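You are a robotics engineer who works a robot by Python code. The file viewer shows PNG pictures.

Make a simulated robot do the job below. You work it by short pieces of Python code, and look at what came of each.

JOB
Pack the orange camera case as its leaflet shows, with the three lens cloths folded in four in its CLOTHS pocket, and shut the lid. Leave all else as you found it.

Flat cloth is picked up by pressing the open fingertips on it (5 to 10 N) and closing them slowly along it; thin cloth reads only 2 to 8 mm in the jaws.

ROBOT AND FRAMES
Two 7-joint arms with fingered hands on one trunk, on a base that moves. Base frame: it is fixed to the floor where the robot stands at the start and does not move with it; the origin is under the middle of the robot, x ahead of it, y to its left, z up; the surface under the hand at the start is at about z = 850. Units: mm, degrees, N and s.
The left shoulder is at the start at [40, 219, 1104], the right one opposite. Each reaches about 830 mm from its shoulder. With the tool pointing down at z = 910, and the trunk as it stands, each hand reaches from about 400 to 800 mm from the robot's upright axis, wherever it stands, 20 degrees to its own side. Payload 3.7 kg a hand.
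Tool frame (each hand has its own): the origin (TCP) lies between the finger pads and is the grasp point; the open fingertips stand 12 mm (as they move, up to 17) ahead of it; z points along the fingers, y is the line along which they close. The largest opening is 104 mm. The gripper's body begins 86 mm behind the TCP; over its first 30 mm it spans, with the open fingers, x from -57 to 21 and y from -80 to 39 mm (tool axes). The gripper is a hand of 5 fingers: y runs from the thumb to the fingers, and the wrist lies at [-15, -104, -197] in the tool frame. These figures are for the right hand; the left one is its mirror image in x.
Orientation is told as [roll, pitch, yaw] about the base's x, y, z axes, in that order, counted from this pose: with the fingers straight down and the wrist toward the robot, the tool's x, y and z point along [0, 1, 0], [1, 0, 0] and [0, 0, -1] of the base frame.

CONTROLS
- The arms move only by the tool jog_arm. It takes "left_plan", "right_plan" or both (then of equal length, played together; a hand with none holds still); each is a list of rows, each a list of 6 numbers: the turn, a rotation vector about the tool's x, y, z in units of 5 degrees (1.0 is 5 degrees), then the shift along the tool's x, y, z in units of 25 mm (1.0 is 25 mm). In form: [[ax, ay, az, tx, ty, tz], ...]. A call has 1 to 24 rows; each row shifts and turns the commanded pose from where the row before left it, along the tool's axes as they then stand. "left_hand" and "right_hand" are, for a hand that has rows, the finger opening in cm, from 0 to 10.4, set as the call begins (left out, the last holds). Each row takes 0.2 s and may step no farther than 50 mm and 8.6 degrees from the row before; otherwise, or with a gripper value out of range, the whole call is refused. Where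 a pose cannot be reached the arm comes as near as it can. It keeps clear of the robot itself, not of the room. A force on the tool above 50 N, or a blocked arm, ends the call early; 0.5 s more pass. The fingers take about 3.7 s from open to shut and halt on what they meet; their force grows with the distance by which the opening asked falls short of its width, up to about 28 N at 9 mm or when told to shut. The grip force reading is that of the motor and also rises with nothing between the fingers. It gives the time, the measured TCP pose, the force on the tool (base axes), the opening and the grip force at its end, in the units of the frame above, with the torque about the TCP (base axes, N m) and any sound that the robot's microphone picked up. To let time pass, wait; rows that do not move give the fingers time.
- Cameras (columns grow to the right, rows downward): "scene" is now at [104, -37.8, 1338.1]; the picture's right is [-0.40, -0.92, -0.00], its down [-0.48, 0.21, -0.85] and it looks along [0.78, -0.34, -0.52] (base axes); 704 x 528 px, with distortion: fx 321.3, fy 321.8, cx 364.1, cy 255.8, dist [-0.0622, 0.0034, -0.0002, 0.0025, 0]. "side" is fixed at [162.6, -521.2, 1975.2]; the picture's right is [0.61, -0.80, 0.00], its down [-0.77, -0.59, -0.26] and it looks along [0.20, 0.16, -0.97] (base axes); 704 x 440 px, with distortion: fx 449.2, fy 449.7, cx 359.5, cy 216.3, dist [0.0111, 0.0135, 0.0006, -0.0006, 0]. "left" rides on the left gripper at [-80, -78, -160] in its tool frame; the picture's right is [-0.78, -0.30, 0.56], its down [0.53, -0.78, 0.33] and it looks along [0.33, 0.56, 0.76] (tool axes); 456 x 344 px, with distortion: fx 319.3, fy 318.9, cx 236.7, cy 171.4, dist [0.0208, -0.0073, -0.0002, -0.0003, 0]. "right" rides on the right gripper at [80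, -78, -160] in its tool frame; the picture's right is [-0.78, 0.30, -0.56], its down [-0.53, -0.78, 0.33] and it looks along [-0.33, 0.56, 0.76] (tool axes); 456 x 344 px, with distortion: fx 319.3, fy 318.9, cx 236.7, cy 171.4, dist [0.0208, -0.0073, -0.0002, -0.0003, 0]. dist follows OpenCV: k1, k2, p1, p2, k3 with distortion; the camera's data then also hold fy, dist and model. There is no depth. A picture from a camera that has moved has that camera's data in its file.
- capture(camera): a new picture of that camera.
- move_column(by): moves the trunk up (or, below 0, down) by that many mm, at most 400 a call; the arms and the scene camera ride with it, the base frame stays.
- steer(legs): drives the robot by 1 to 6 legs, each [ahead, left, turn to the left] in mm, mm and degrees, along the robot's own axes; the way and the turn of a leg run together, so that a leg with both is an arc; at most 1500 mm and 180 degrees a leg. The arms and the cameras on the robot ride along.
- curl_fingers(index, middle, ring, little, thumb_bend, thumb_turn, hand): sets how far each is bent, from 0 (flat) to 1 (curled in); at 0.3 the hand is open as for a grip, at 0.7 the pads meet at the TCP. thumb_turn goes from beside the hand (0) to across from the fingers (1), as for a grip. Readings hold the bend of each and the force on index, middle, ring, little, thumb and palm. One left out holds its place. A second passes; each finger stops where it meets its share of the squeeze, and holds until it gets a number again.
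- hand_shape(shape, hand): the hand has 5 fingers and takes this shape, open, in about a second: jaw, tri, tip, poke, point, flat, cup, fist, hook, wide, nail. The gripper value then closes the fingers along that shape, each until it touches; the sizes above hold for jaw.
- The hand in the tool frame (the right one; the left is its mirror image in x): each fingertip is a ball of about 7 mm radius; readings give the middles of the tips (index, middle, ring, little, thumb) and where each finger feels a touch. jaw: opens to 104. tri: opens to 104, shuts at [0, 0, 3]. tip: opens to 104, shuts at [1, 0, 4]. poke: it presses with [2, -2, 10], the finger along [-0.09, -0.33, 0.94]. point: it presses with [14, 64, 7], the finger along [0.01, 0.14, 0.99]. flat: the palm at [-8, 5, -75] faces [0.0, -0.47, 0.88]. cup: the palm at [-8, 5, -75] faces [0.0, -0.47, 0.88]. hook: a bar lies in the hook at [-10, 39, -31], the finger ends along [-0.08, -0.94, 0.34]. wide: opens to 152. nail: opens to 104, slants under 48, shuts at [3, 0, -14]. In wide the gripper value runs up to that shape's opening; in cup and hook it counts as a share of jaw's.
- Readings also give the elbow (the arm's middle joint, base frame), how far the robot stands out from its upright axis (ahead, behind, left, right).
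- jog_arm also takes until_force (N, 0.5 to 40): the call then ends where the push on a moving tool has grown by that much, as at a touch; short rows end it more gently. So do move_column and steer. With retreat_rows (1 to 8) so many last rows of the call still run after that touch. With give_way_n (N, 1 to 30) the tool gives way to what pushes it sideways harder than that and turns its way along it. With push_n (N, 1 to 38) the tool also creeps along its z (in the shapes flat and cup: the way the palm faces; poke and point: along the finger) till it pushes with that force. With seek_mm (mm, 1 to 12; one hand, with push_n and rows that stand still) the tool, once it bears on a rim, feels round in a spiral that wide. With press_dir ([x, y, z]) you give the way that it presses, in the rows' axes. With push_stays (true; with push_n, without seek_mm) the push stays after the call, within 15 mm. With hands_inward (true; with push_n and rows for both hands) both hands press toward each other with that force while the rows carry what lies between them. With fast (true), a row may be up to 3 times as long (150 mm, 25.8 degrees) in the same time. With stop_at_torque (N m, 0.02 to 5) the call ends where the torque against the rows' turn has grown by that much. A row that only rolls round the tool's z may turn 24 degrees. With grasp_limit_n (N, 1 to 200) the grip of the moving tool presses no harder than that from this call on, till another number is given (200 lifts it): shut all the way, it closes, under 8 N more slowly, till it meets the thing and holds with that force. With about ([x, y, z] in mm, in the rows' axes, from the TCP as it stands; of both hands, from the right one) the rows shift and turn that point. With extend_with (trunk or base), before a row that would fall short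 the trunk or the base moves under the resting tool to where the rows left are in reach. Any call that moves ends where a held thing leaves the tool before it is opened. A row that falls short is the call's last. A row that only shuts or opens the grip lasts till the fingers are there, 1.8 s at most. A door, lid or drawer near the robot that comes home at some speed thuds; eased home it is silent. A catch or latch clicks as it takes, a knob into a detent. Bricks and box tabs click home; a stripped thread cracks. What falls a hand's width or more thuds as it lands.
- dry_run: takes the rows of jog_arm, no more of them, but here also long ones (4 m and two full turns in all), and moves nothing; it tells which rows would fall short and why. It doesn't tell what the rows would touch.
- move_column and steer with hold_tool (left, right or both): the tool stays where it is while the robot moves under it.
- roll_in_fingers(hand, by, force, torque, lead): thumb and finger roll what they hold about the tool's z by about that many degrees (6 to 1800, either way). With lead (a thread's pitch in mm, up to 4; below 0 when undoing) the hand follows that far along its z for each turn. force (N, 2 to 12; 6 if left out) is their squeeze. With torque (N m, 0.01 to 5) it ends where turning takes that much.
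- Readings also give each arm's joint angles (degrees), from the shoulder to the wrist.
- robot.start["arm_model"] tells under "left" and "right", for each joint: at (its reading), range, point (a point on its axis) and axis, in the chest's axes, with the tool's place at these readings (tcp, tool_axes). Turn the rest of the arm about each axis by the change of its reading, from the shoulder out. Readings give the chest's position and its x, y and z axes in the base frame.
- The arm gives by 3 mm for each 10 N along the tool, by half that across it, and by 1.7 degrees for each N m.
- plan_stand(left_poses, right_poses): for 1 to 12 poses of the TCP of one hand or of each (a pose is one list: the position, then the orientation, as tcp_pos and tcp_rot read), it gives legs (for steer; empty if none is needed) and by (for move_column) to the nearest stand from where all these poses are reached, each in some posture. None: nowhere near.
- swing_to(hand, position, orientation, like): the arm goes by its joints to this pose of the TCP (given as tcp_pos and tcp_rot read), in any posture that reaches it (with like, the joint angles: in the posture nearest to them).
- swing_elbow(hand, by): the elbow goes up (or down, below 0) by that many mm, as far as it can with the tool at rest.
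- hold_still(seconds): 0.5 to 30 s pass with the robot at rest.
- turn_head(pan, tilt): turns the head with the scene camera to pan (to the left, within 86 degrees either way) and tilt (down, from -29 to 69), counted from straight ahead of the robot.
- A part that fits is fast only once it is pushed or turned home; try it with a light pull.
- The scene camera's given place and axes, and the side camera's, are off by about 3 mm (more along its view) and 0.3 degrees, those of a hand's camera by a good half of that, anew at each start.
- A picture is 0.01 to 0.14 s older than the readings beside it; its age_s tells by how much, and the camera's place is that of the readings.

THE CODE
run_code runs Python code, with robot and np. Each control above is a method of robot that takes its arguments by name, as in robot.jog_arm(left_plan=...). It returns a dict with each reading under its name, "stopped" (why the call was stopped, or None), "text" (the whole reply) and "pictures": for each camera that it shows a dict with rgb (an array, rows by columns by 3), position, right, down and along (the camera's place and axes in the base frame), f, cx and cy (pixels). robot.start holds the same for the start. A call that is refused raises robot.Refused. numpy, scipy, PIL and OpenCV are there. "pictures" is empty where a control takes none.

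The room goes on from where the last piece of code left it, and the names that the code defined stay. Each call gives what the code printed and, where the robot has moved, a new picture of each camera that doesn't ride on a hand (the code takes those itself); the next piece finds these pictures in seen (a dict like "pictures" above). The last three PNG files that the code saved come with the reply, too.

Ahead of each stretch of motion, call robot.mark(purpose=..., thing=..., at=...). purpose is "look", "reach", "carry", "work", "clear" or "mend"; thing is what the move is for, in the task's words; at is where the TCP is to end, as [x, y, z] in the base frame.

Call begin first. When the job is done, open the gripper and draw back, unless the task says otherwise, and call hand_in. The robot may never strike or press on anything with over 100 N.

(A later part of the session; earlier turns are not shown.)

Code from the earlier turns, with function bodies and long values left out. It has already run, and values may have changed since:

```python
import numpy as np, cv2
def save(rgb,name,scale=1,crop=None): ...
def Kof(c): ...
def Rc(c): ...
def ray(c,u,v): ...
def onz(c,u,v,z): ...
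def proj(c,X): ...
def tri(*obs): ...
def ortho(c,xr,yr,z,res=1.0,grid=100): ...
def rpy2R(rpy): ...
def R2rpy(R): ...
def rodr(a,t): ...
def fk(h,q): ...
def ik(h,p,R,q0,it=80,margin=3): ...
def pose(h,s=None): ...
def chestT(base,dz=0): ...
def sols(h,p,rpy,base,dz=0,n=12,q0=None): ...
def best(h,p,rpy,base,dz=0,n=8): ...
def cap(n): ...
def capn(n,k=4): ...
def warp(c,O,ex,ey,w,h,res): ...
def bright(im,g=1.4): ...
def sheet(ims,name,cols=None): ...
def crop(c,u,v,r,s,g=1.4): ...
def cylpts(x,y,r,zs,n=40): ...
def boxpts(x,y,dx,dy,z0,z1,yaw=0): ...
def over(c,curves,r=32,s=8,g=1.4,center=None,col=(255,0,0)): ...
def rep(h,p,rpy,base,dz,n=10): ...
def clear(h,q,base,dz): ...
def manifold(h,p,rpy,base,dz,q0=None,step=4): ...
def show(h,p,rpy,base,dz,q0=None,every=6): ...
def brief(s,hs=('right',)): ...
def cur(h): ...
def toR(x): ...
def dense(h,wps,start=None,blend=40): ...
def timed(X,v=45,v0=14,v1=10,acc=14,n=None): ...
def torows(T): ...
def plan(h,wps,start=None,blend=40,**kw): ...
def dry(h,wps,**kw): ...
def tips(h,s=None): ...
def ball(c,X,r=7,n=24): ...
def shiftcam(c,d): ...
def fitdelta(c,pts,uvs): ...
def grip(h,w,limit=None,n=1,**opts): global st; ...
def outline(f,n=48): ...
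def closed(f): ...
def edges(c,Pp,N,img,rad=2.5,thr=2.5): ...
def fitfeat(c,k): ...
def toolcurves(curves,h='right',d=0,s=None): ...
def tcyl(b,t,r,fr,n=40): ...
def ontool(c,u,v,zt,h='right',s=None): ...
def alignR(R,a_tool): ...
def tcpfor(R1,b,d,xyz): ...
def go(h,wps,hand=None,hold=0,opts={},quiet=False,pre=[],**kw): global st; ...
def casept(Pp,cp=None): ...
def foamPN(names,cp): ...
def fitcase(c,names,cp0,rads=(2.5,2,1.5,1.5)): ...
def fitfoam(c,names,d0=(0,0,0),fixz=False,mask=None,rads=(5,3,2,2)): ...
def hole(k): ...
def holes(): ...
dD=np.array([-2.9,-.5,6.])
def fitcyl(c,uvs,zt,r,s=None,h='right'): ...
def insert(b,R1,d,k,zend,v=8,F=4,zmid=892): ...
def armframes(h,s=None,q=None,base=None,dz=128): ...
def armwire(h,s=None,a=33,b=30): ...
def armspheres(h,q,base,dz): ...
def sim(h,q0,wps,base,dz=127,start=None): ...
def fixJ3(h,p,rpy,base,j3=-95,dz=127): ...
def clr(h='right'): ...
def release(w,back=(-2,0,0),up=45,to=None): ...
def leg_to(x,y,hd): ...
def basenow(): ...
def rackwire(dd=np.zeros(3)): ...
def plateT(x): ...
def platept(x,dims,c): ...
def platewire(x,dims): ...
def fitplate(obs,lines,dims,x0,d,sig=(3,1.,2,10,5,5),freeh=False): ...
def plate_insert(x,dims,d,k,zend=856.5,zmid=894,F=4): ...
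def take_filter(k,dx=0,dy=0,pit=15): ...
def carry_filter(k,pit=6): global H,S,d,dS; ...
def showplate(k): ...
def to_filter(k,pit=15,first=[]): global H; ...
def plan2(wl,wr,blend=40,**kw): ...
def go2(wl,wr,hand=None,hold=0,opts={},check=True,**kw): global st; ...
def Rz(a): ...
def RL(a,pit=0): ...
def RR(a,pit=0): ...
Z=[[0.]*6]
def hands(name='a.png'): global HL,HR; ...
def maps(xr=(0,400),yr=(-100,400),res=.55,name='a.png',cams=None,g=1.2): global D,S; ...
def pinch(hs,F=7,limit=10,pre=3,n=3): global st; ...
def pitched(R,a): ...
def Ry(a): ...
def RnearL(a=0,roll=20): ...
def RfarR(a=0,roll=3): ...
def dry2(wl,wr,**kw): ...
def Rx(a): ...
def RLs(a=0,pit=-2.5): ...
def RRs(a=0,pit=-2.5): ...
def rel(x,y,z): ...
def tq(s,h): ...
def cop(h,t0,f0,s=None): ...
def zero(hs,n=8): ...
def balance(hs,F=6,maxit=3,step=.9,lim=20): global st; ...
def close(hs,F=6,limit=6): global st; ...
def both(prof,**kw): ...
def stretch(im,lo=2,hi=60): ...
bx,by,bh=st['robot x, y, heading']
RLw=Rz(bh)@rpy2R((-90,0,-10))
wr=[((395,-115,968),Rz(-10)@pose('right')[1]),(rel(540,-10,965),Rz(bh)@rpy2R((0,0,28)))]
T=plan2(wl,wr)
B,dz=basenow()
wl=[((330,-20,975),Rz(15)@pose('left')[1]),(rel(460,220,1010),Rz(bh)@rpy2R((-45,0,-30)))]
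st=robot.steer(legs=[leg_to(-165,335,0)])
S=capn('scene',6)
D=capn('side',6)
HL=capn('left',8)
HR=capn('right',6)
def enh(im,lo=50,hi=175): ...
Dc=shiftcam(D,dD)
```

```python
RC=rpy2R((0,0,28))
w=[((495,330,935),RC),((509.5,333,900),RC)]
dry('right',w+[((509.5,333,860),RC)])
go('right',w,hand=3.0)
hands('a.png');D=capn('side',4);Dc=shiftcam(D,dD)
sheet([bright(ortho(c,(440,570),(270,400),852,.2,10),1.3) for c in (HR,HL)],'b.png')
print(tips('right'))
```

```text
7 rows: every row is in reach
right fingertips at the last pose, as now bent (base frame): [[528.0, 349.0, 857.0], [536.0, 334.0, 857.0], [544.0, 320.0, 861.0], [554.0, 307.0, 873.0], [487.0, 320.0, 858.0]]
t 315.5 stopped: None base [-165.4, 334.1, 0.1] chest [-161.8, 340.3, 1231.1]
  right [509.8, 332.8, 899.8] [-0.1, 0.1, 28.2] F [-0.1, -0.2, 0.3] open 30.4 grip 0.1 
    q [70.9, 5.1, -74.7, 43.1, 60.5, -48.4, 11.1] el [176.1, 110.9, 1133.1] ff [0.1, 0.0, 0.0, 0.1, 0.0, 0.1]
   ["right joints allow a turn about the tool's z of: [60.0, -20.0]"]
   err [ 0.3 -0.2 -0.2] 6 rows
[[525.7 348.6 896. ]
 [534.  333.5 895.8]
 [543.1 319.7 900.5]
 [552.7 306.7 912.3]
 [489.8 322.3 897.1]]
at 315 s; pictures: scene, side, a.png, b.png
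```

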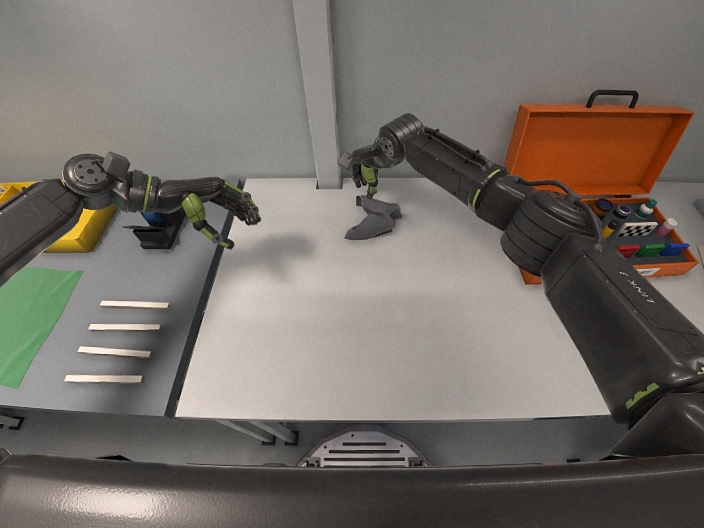

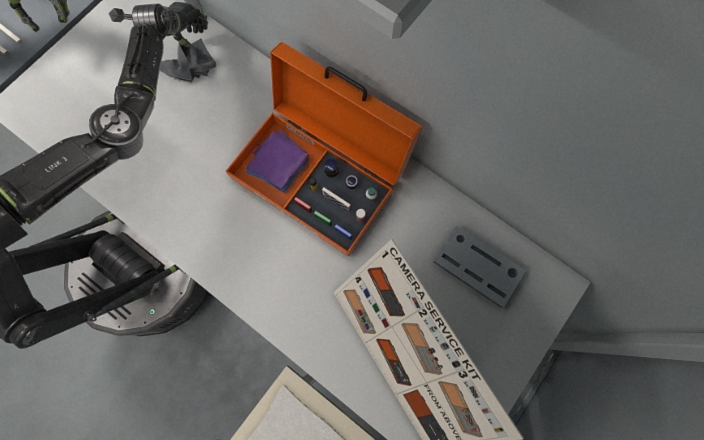

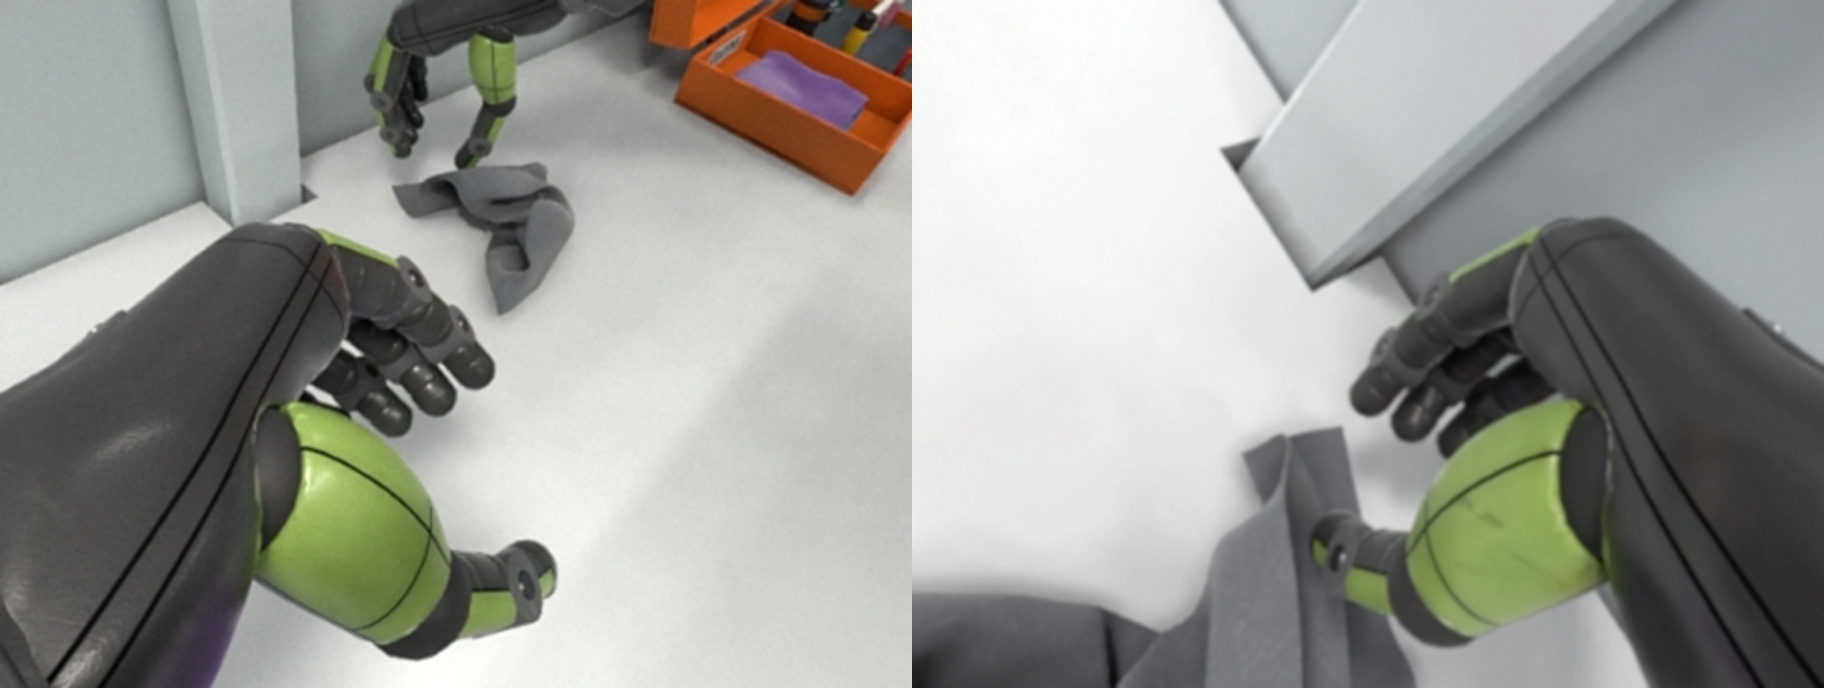

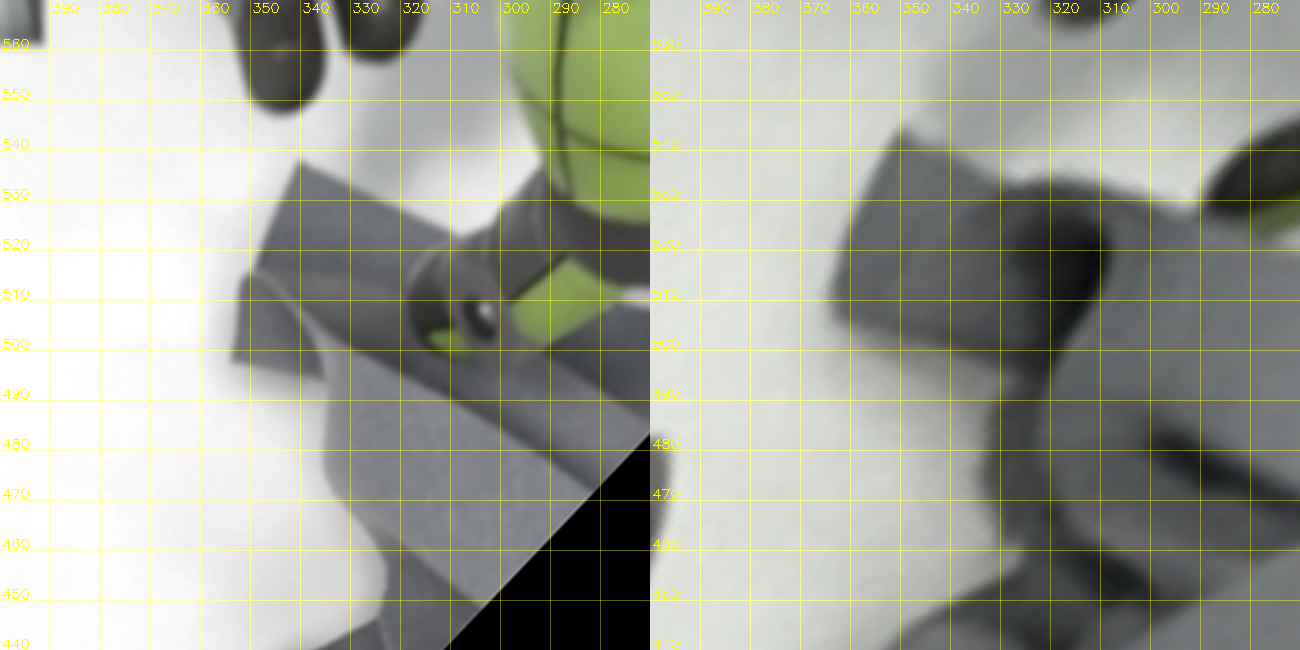

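```python
RC=Rz(42)@rpy2R((-3.5,-.5,0))
w=[((519,317,885),RC),((519.5,316.5,865),RC)]
dry('right',w+[((519.5,316.5,858),RC)])
go('right',w,v=12,v1=5,blend=10)
print(tips('right'))
HR=capn('right',3);HL=capn('left',3)
def drawtips(im,c,h,xr,yr,res):
    for t in tips(h)[[0,1,4]]:
        cv2.circle(im,(int((yr[1]-t[1])/res),int((xr[1]-t[0])/res)),int(3/res),(255,0,0),1)
    return im
sheet([drawtips(bright(ortho(HR,(440,570),(260,390),849,.2,10),1.3),HR,'right',(440,570),(260,390),.2),crop(HL,225,95,40,8,1.3)],'b.png')
```

```text
4 rows: every row is in reach
right fingertips at the last pose, as now bent (base frame): [[532.0, 335.0, 854.0], [543.0, 322.0, 855.0], [554.0, 311.0, 860.0], [566.0, 301.0, 873.0], [502.0, 301.0, 855.0]]
t 317.8 stopped: None base [-165.4, 334.1, 0.1] chest [-161.8, 340.3, 1231.1]
  right [520.2, 315.9, 864.2] [-3.2, -0.5, 41.8] F [0.2, -0.3, 0.7] open 30.4 grip 0.0 
    q [68.6, 0.6, -68.6, 27.1, 72.9, -43.5, -23.4] el [173.0, 135.1, 1122.9] ff [0.1, 0.0, 0.0, 0.0, 0.1, 0.0]
   ["right joints allow a turn about the tool's z of: [0.0, 0.0]"]
   err [ 0.7 -0.6 -0.8] 9 rows
[[532.1 334.9 860.2]
 [543.7 322.2 861. ]
 [555.5 311.  866.6]
 [567.4 301.  879.3]
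 [503.3 300.9 861.3]]
at 318 s; pictures: scene, side, b.png
```

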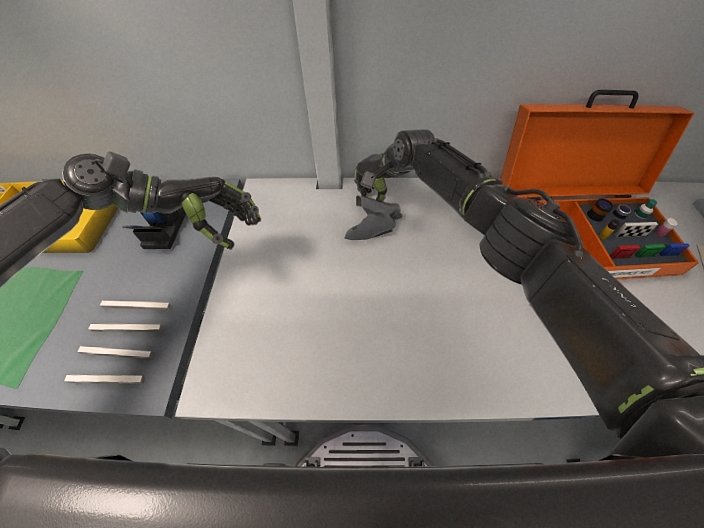

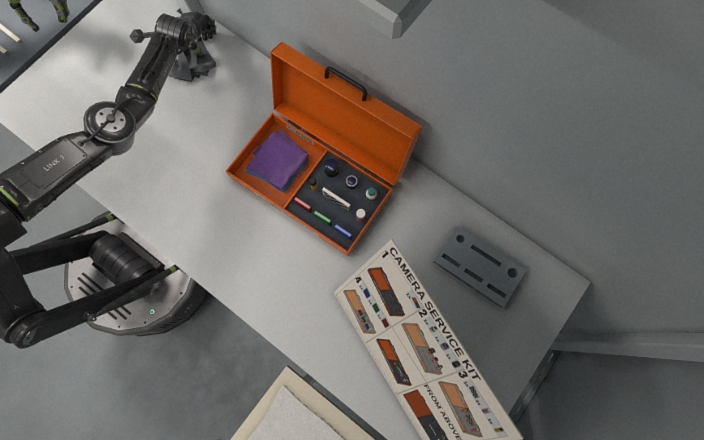

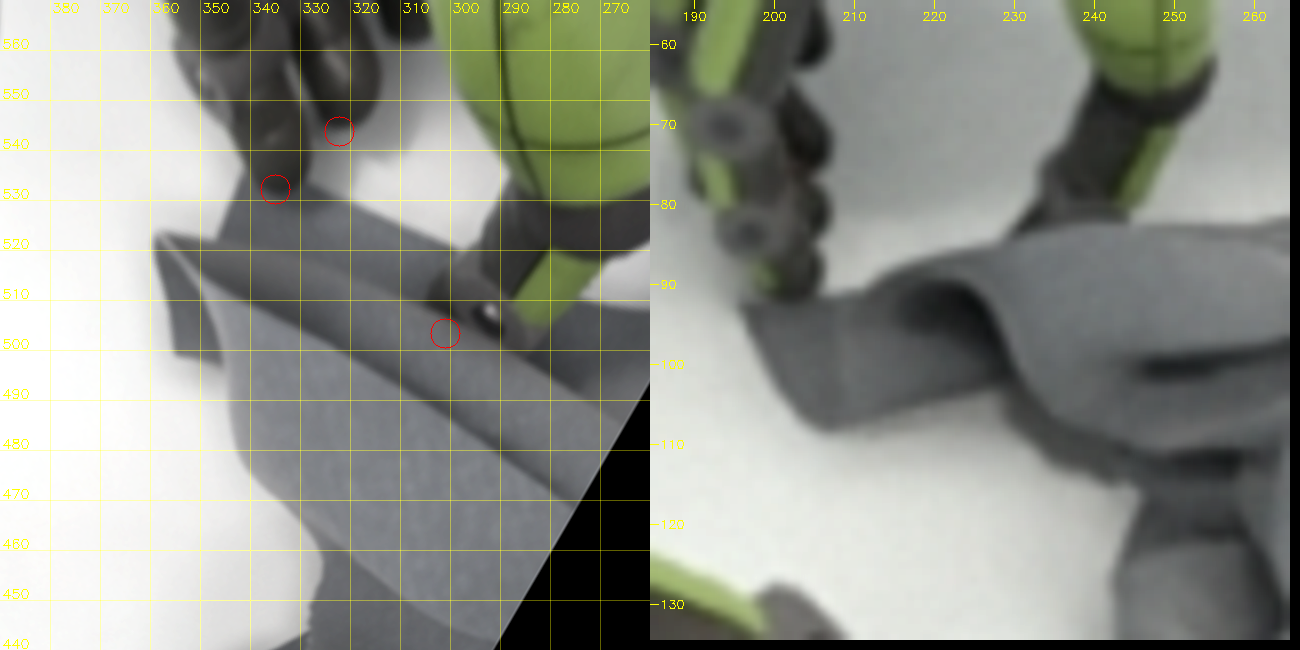

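```python
Z0=zero(('right',))
robot.mark(purpose='work',thing='grey lens cloth (pinch corner)',at=[520,316,859])
st=robot.jog_arm(push_n=6,right_plan=Z*6);h='right';print(st['stopped'],st[h+'_tcp_pos'],st[h+'_tcp_rot'],st[h+'_torque'],cop(h,*Z0[h]),st[h+'_fingertips'],st['right_opening'])
```

```text
None [520.5, 315.9, 858.4] [-3.4, -0.5, 41.8] [-0.12, 0.19, 0.01] (array([ -0.2, -24.4,  -0.2]), array([-0.9, -0.2,  7.2])) [[6.4, 21.5, 3.8], [-10.8, 21.7, 4.0], [-27.3, 23.1, -0.7], [-43.3, 25.4, -12.5], [0.2, -22.6, 2.7]] 28.0
at 319 s; pictures: scene, side
```

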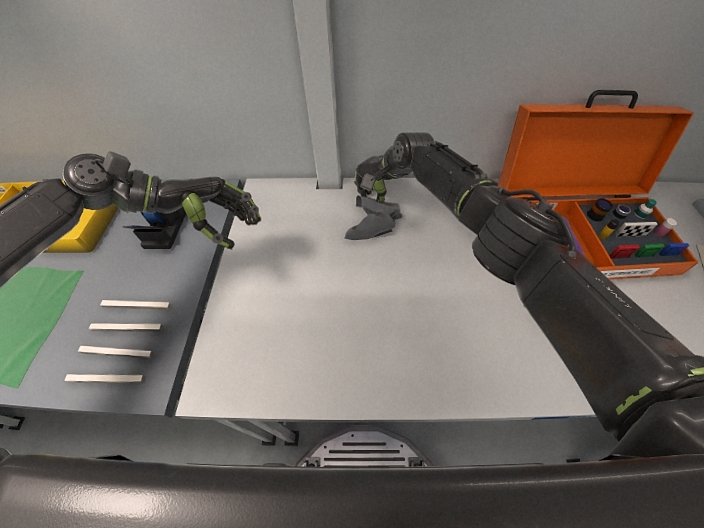

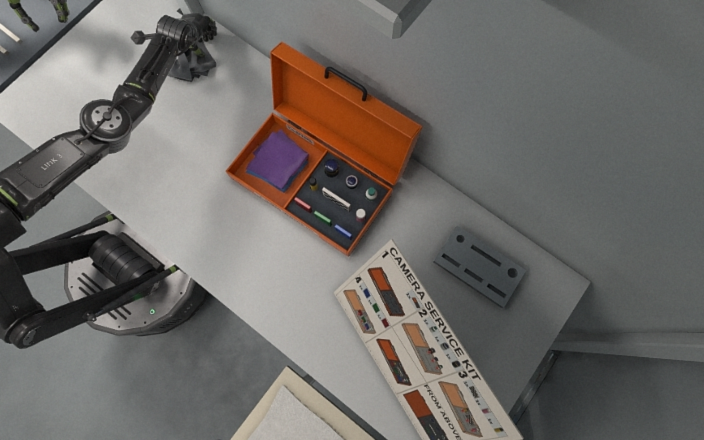

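```python
ok=balance(('right',),maxit=3,step=.9);print(ok)
if ok: close(('right',),F=6,limit=6)
hands('a.png')
```

```text
bal right [-3.4, 0.2, 41.8] (array([12. , 20.2, -0.8]), array([ 0.1, -0.2,  4.1])) 31.2
 bal right [-3.7, -0.2, 41.8] (array([  6.3, -13. ,  -0.5]), array([0.2, 0.3, 5.9])) 29.2
True
t 324.0 stopped: None base [-165.4, 334.1, 0.1] chest [-162.8, 340.3, 1231.1]
  right [520.9, 316.3, 858.1] [-3.4, -0.2, 41.9] F [-0.1, -0.5, 5.3] open 0.0 grip 6.1 
    q [68.8, -1.8, -67.3, 22.0, 73.9, -42.9, -27.2] el [172.0, 149.1, 1124.7] ff [0.1, 0.1, 0.0, 0.1, 0.1, 0.0]
   ["right joints allow a turn about the tool's z of: [0.0, 0.0]"]
right [[7.2, 0.8, 3.6], [-11.7, 1.6, 4.3], [-27.8, -0.2, -0.1], [-41.6, 1.8, -12.1], [-2.0, -5.0, 3.0]]
at 324 s; pictures: scene, side, a.png
```

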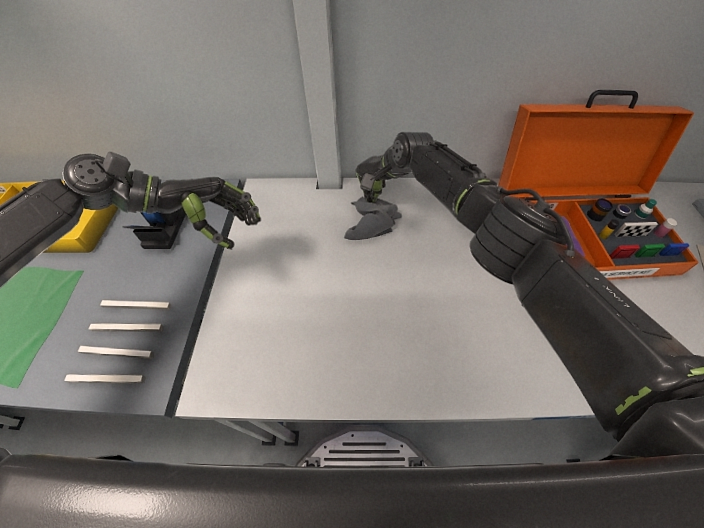

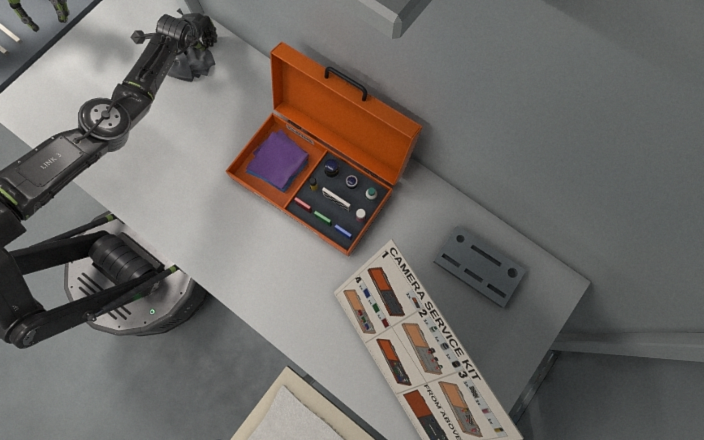

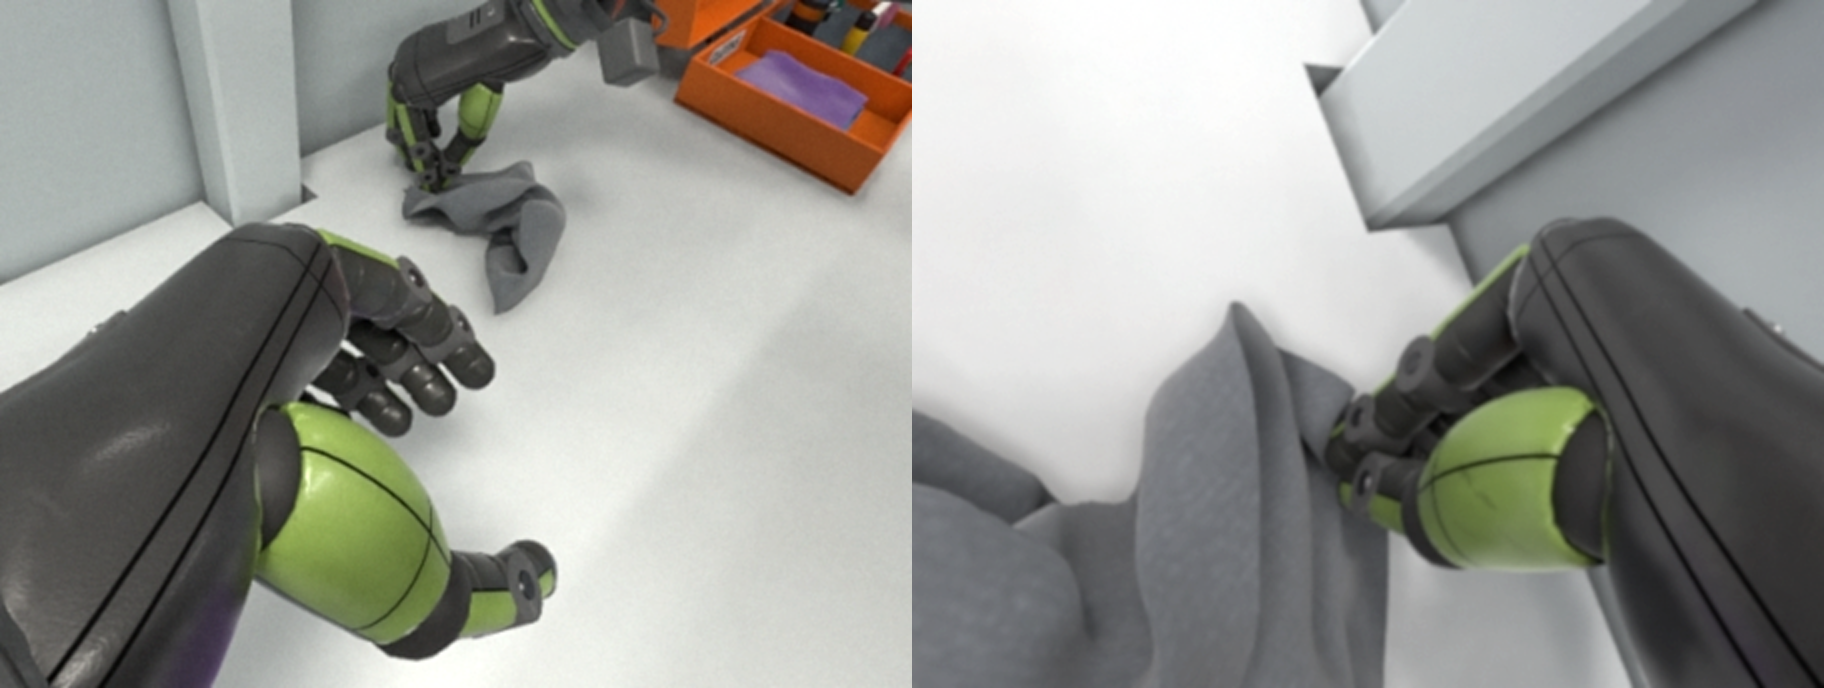

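```python
HL=capn('left',6);HR=capn('right',6);S=capn('scene',6)
sheet([enh(crop(HL,225,95,40,9,1.0),20,170),enh(crop(HR,200,205,60,6,1.0),40,190),enh(crop(S,372,205,30,12,1.0),30,170)],'d.png')
```

```text
at 324 s; pictures: none, as the robot has not moved
```

View /workdir/runs/start0/d.png

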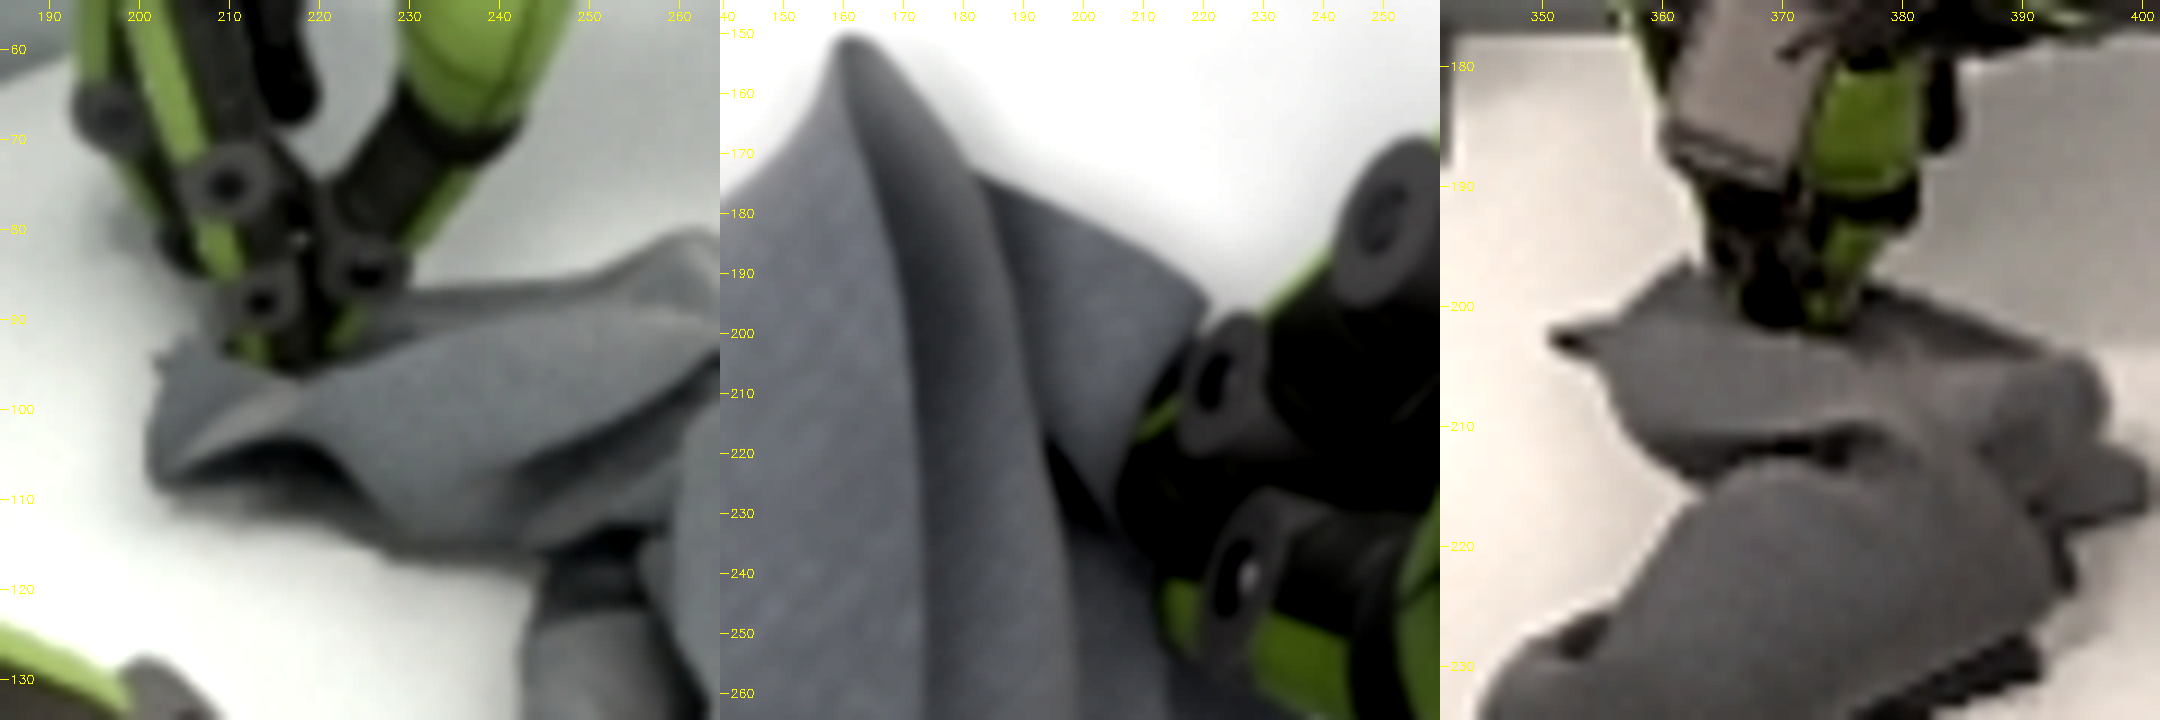

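```python
p,R=pose('right')
go('right',[(p+[-4,-2,28],None)],v=8,v0=3)
print(st['right_fingertips'])
HL=capn('left',6);HR=capn('right',6);S=capn('scene',6)
sheet([enh(crop(HL,225,95,40,8,1.0),20,170),enh(crop(HR,200,225,64,5,1.0),40,190),enh(crop(S,372,205,32,10,1.0),30,170)],'e.png')
```

```text
t 325.3 stopped: None base [-165.4, 334.1, 0.1] chest [-161.9, 340.2, 1231.3]
  right [516.1, 313.4, 883.4] [-3.4, -0.1, 41.8] F [0.2, 0.0, 0.1] open 0.0 grip 3.1 
    q [69.2, 4.2, -69.3, 35.3, 69.8, -46.6, -17.3] el [174.1, 115.0, 1124.8] ff [0.1, 0.1, 0.1, 0.0, 0.0, 0.1]
   ["right joints allow a turn about the tool's z of: [70.0, 0.0]"]
   err [-0.8 -0.9 -2.7] 4 rows
[[7.2, 0.8, 3.6], [-11.7, 1.6, 4.3], [-27.6, 0.9, 0.6], [-41.6, 1.8, -12.1], [-2.5, -6.0, 3.6]]
at 327 s; pictures: scene, side, e.png
```

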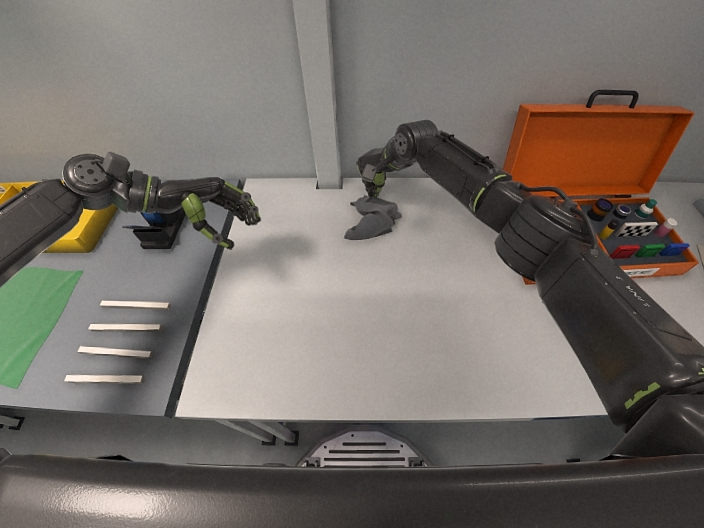

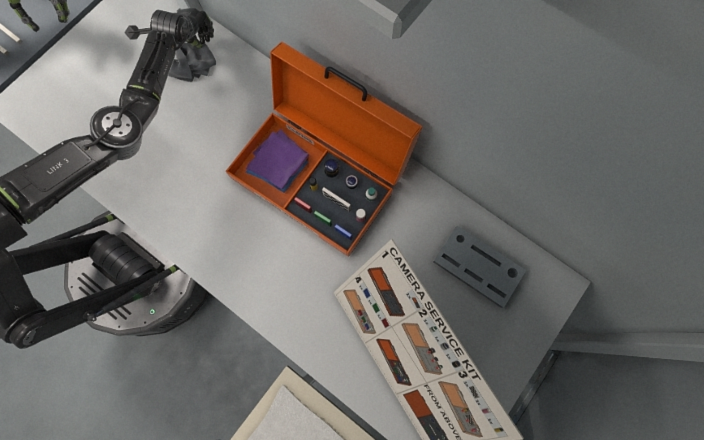

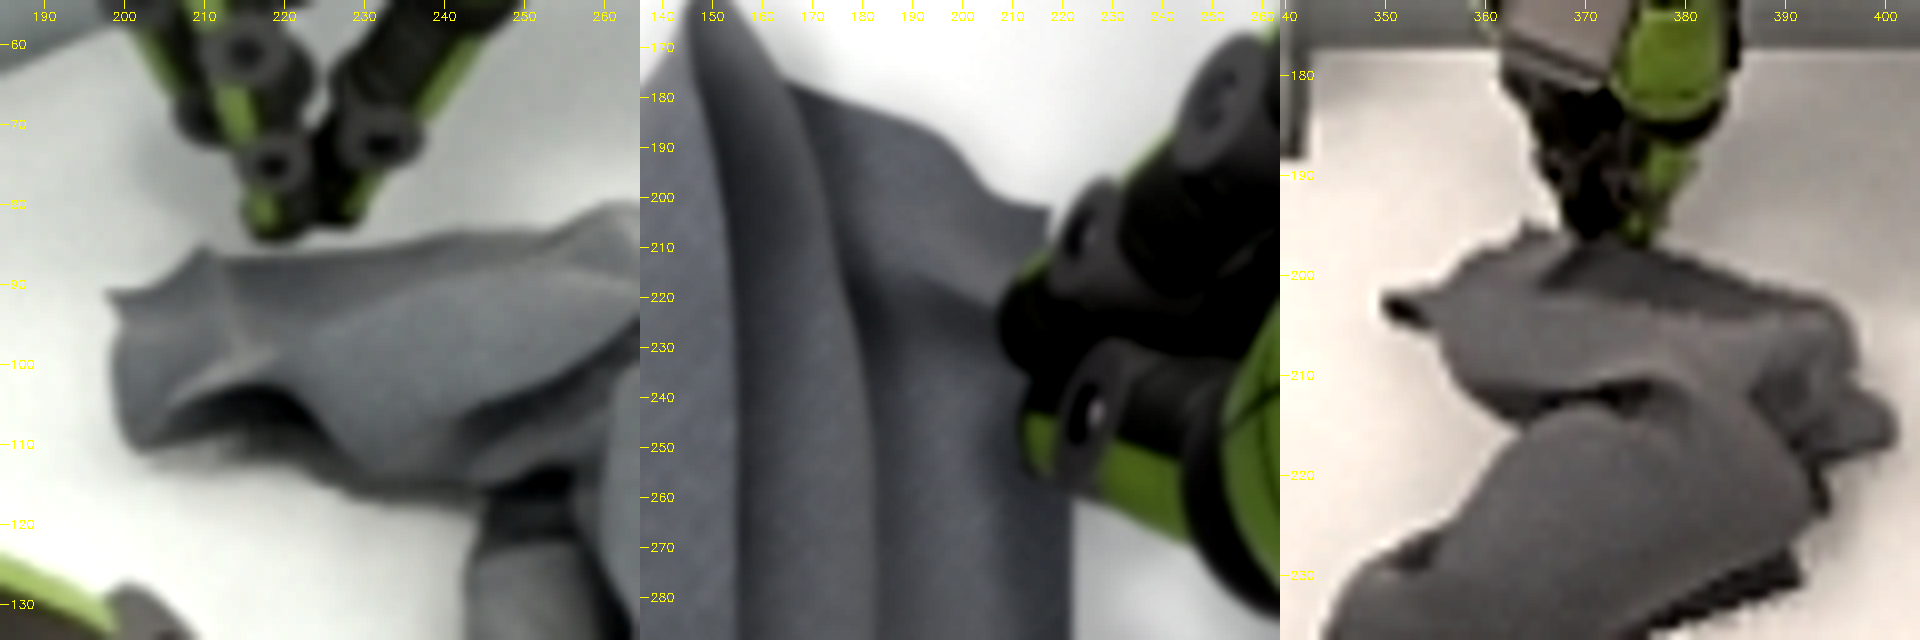

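```python
robot.mark(purpose='mend',thing='grey lens cloth (pinch missed)',at=[525,325,859])
st=robot.jog_arm(right_plan=Z,right_hand=4.0)
HR=capn('right',6);HL=capn('left',6);S=capn('scene',6)
print(tri((HL,198,91),(HR,218,202)),tri((HL,198,91),(S,364,194.5)),onz(HR,218,202,849))
print(tri((HL,201.5,111),(HR,146,160)))
sheet([drawtips(enh(ortho(HR,(450,580),(260,390),849,.2,10),40,200),HR,'right',(450,580),(260,390),.2),enh(crop(HR,200,225,65,5,1.0),40,190),enh(ortho(HL,(450,580),(270,400),852,.2,10),30,190)],'d.png')
```

```text
(array([553.3, 332.7, 837.1]), [3.6, 3.6]) (array([549.5, 340.2, 847.3]), [0.4, 0.4]) [539.9 331.8 849. ]
(array([500.2, 374.7, 852.7]), [5.0, 5.0])
at 329 s; pictures: scene, side, d.png
```

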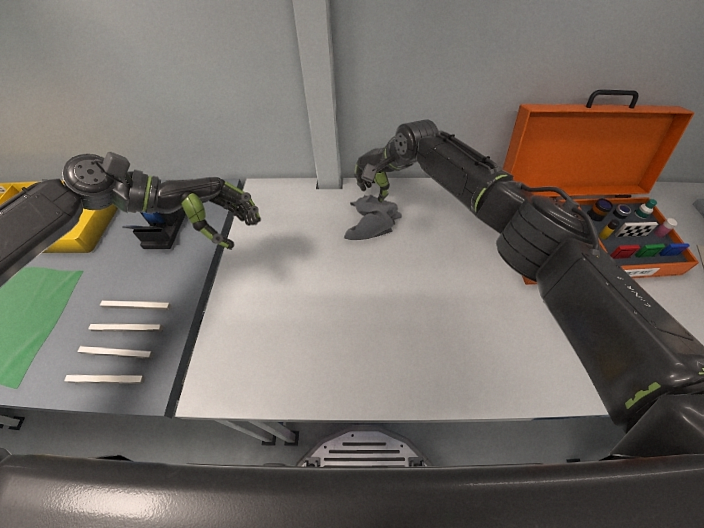

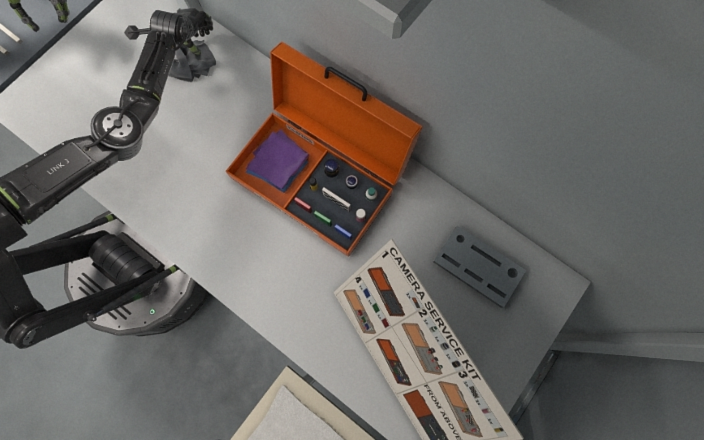

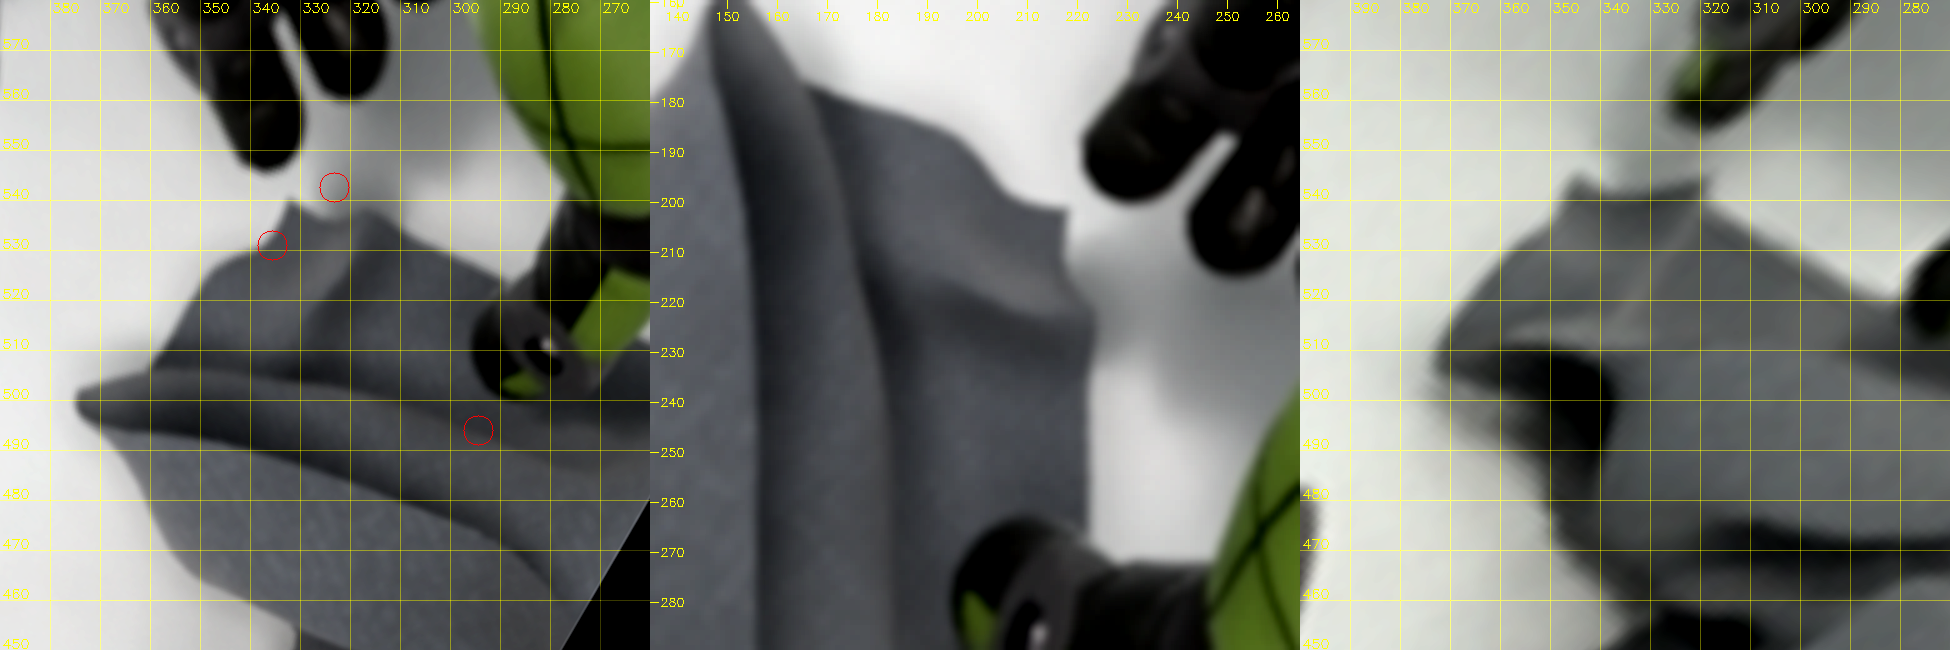

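```python
st=robot.steer(legs=[[50,0,0]],hold_tool='right');brief(st,('left','right'))
RC=Rz(60)@rpy2R((-2,0,0))
w=[((514,315,880),RC),((514,315,864),RC)]
dry('right',w+[((514,315,857),RC)])
go('right',w,hand=3.4,v=12,v1=5,blend=8)
HR=capn('right',6);HL=capn('left',6)
sheet([drawtips(enh(ortho(HR,(450,580),(260,390),849,.2,10),40,200),HR,'right',(450,580),(260,390),.2),enh(crop(HR,200,225,65,5,1.0),40,190),enh(crop(HL,*proj(HL,[515,325,860])[0],40,8,1.0),20,170)],'e.png')
```

```text
t 330.5 stopped: None base [-115.4, 338.0, -0.0] chest [-113.1, 340.4, 1231.2]
  left [341.4, 557.2, 1007.8] [-45.3, -0.1, -29.9] F [0.2, -0.1, 0.1] open 49.6 grip 0.0 
    q [56.3, 66.0, -62.6, 93.2, 126.3, -54.8, -7.8] el [49.0, 840.1, 1158.9] ff [0.0, 0.1, 0.0, 0.1, 0.0, 0.0]
  right [513.6, 313.0, 884.6] [-3.5, -0.2, 41.8] F [0.2, -0.5, 0.4] open 40.4 grip 0.1 
    q [65.1, 15.5, -72.4, 61.5, 59.6, -50.0, 1.8] el [209.0, 52.9, 1107.1] ff [0.1, 0.1, 0.1, 0.0, 0.0, 0.0]
5 rows: every row is in reach
right fingertips at the last pose, as now bent (base frame): [[524.0, 341.0, 852.0], [538.0, 333.0, 853.0], [553.0, 326.0, 857.0], [567.0, 319.0, 870.0], [501.0, 291.0, 853.0]]
t 333.2 stopped: None base [-115.4, 338.0, -0.0] chest [-112.4, 340.5, 1231.4]
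  right [515.2, 315.1, 863.0] [-1.7, 0.1, 59.8] F [0.3, -0.7, 0.2] open 34.8 grip 0.0 
    q [64.2, 10.4, -66.8, 45.7, 79.0, -51.8, -36.3] el [212.0, 80.8, 1101.0] ff [0.1, 0.0, 0.0, 0.0, 0.0, 0.0]
   ["right joints allow a turn about the tool's z of: [110.0, -10.0]"]
   err [ 1.2  0.1 -1. ] 11 rows
at 333 s; pictures: scene, side, e.png
```

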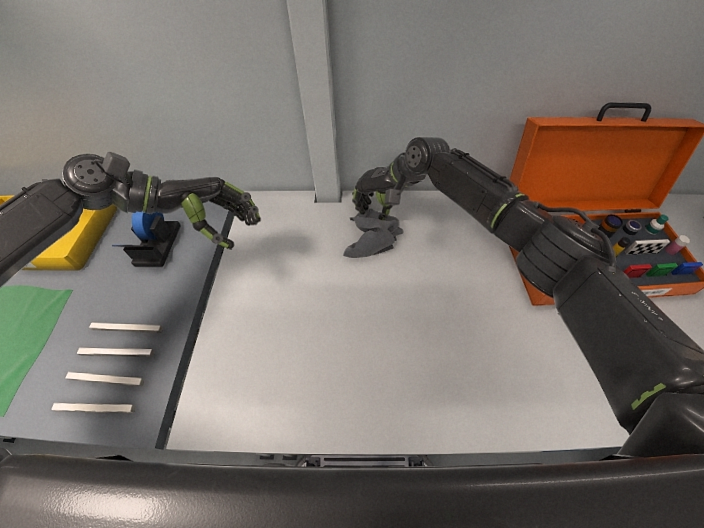

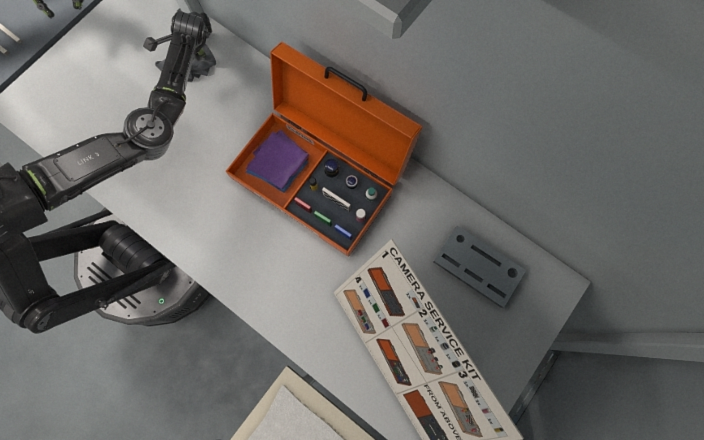

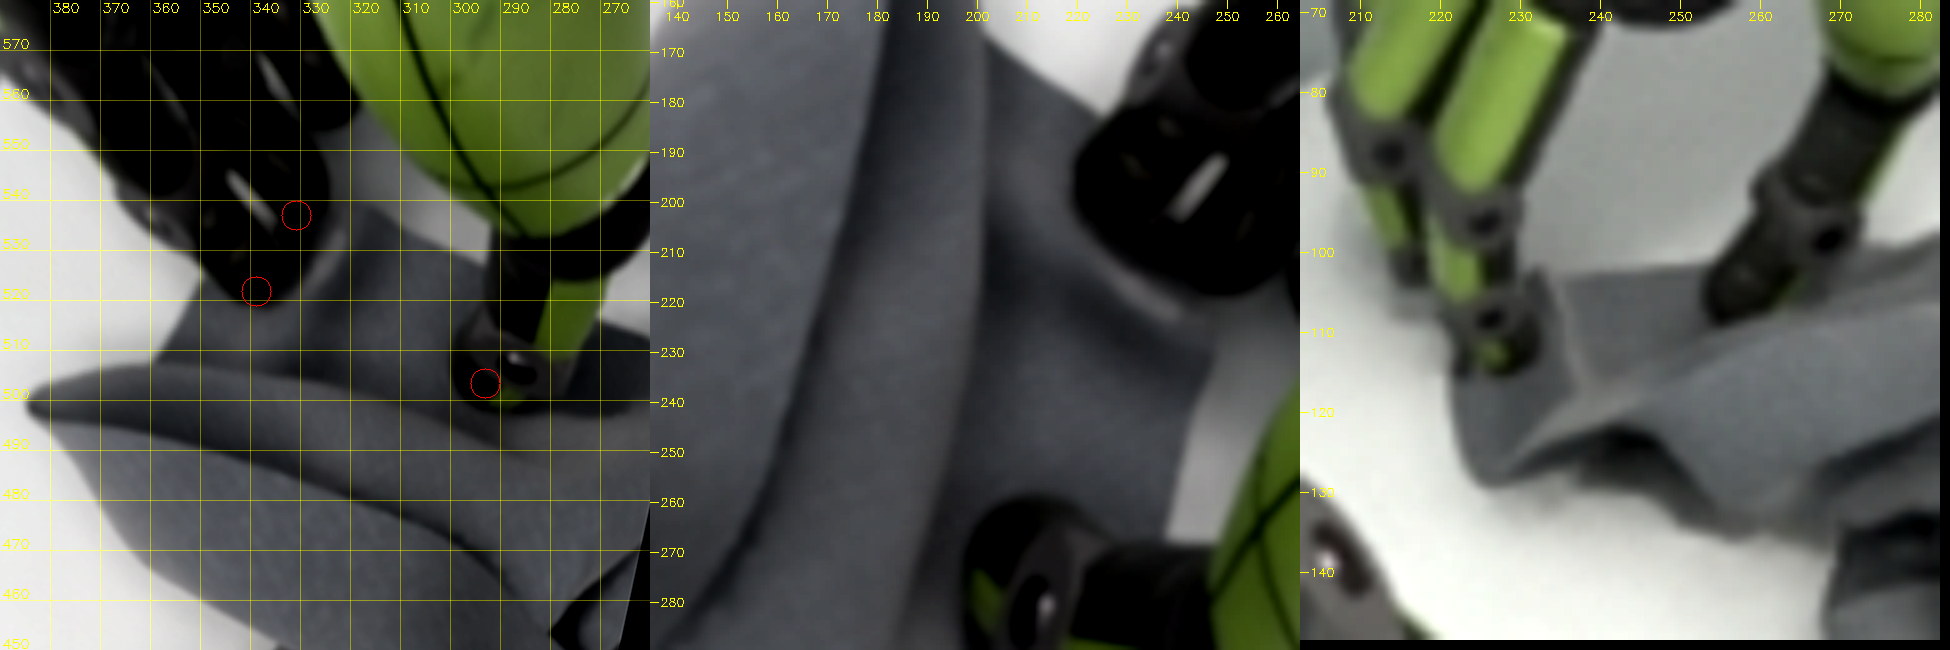

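```python
Z0=zero(('right',))
st=robot.jog_arm(push_n=6,right_plan=Z*6);h='right';print(st['stopped'],st[h+'_tcp_pos'],st[h+'_tcp_rot'],st[h+'_torque'],cop(h,*Z0[h]),st[h+'_fingertips'],st['right_opening'])
ok=balance(('right',),maxit=3,step=.7);print(ok)
if ok: close(('right',),F=6,limit=6)
HR=capn('right',6);HL=capn('left',6)
sheet([enh(crop(HR,200,225,65,5,1.0),40,190),enh(crop(HL,*proj(HL,[515,325,860])[0],40,8,1.0),20,170)],'d.png')
```

```text
None [515.6, 315.7, 858.3] [-1.7, -0.1, 59.8] [-0.06, 0.05, 0.01] (array([ -7.5, -19.8,   0.2]), array([-0.6,  0.2,  6.8])) [[6.1, 22.4, 5.1], [-10.8, 24.5, 4.2], [-26.5, 24.6, -0.1], [-42.9, 27.1, -11.9], [-0.8, -25.1, 2.8]] 34.8
 bal right [-1.9, 0.1, 59.8] (array([ 1.2, 12.8, -0.1]), array([-0.3,  0.7,  6.2])) 32.4
True
t 338.1 stopped: None base [-115.4, 338.0, -0.0] chest [-113.4, 340.2, 1231.2]
  right [515.6, 315.5, 859.1] [-2.0, 0.4, 59.8] F [-0.5, -0.8, 6.5] open 0.0 grip 6.4 
    q [64.1, 9.6, -66.8, 44.4, 78.8, -51.6, -36.9] el [212.1, 84.9, 1100.9] ff [0.0, 0.0, 0.0, 0.0, 0.2, 0.0]
   ["right joints allow a turn about the tool's z of: [110.0, -10.0]"]
right [[6.5, 3.7, 3.6], [-11.6, 3.9, 5.4], [-27.3, 0.6, 1.3], [-43.4, 1.0, -12.4], [-0.6, -10.5, 4.4]]
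at 338 s; pictures: scene, side, d.png
```

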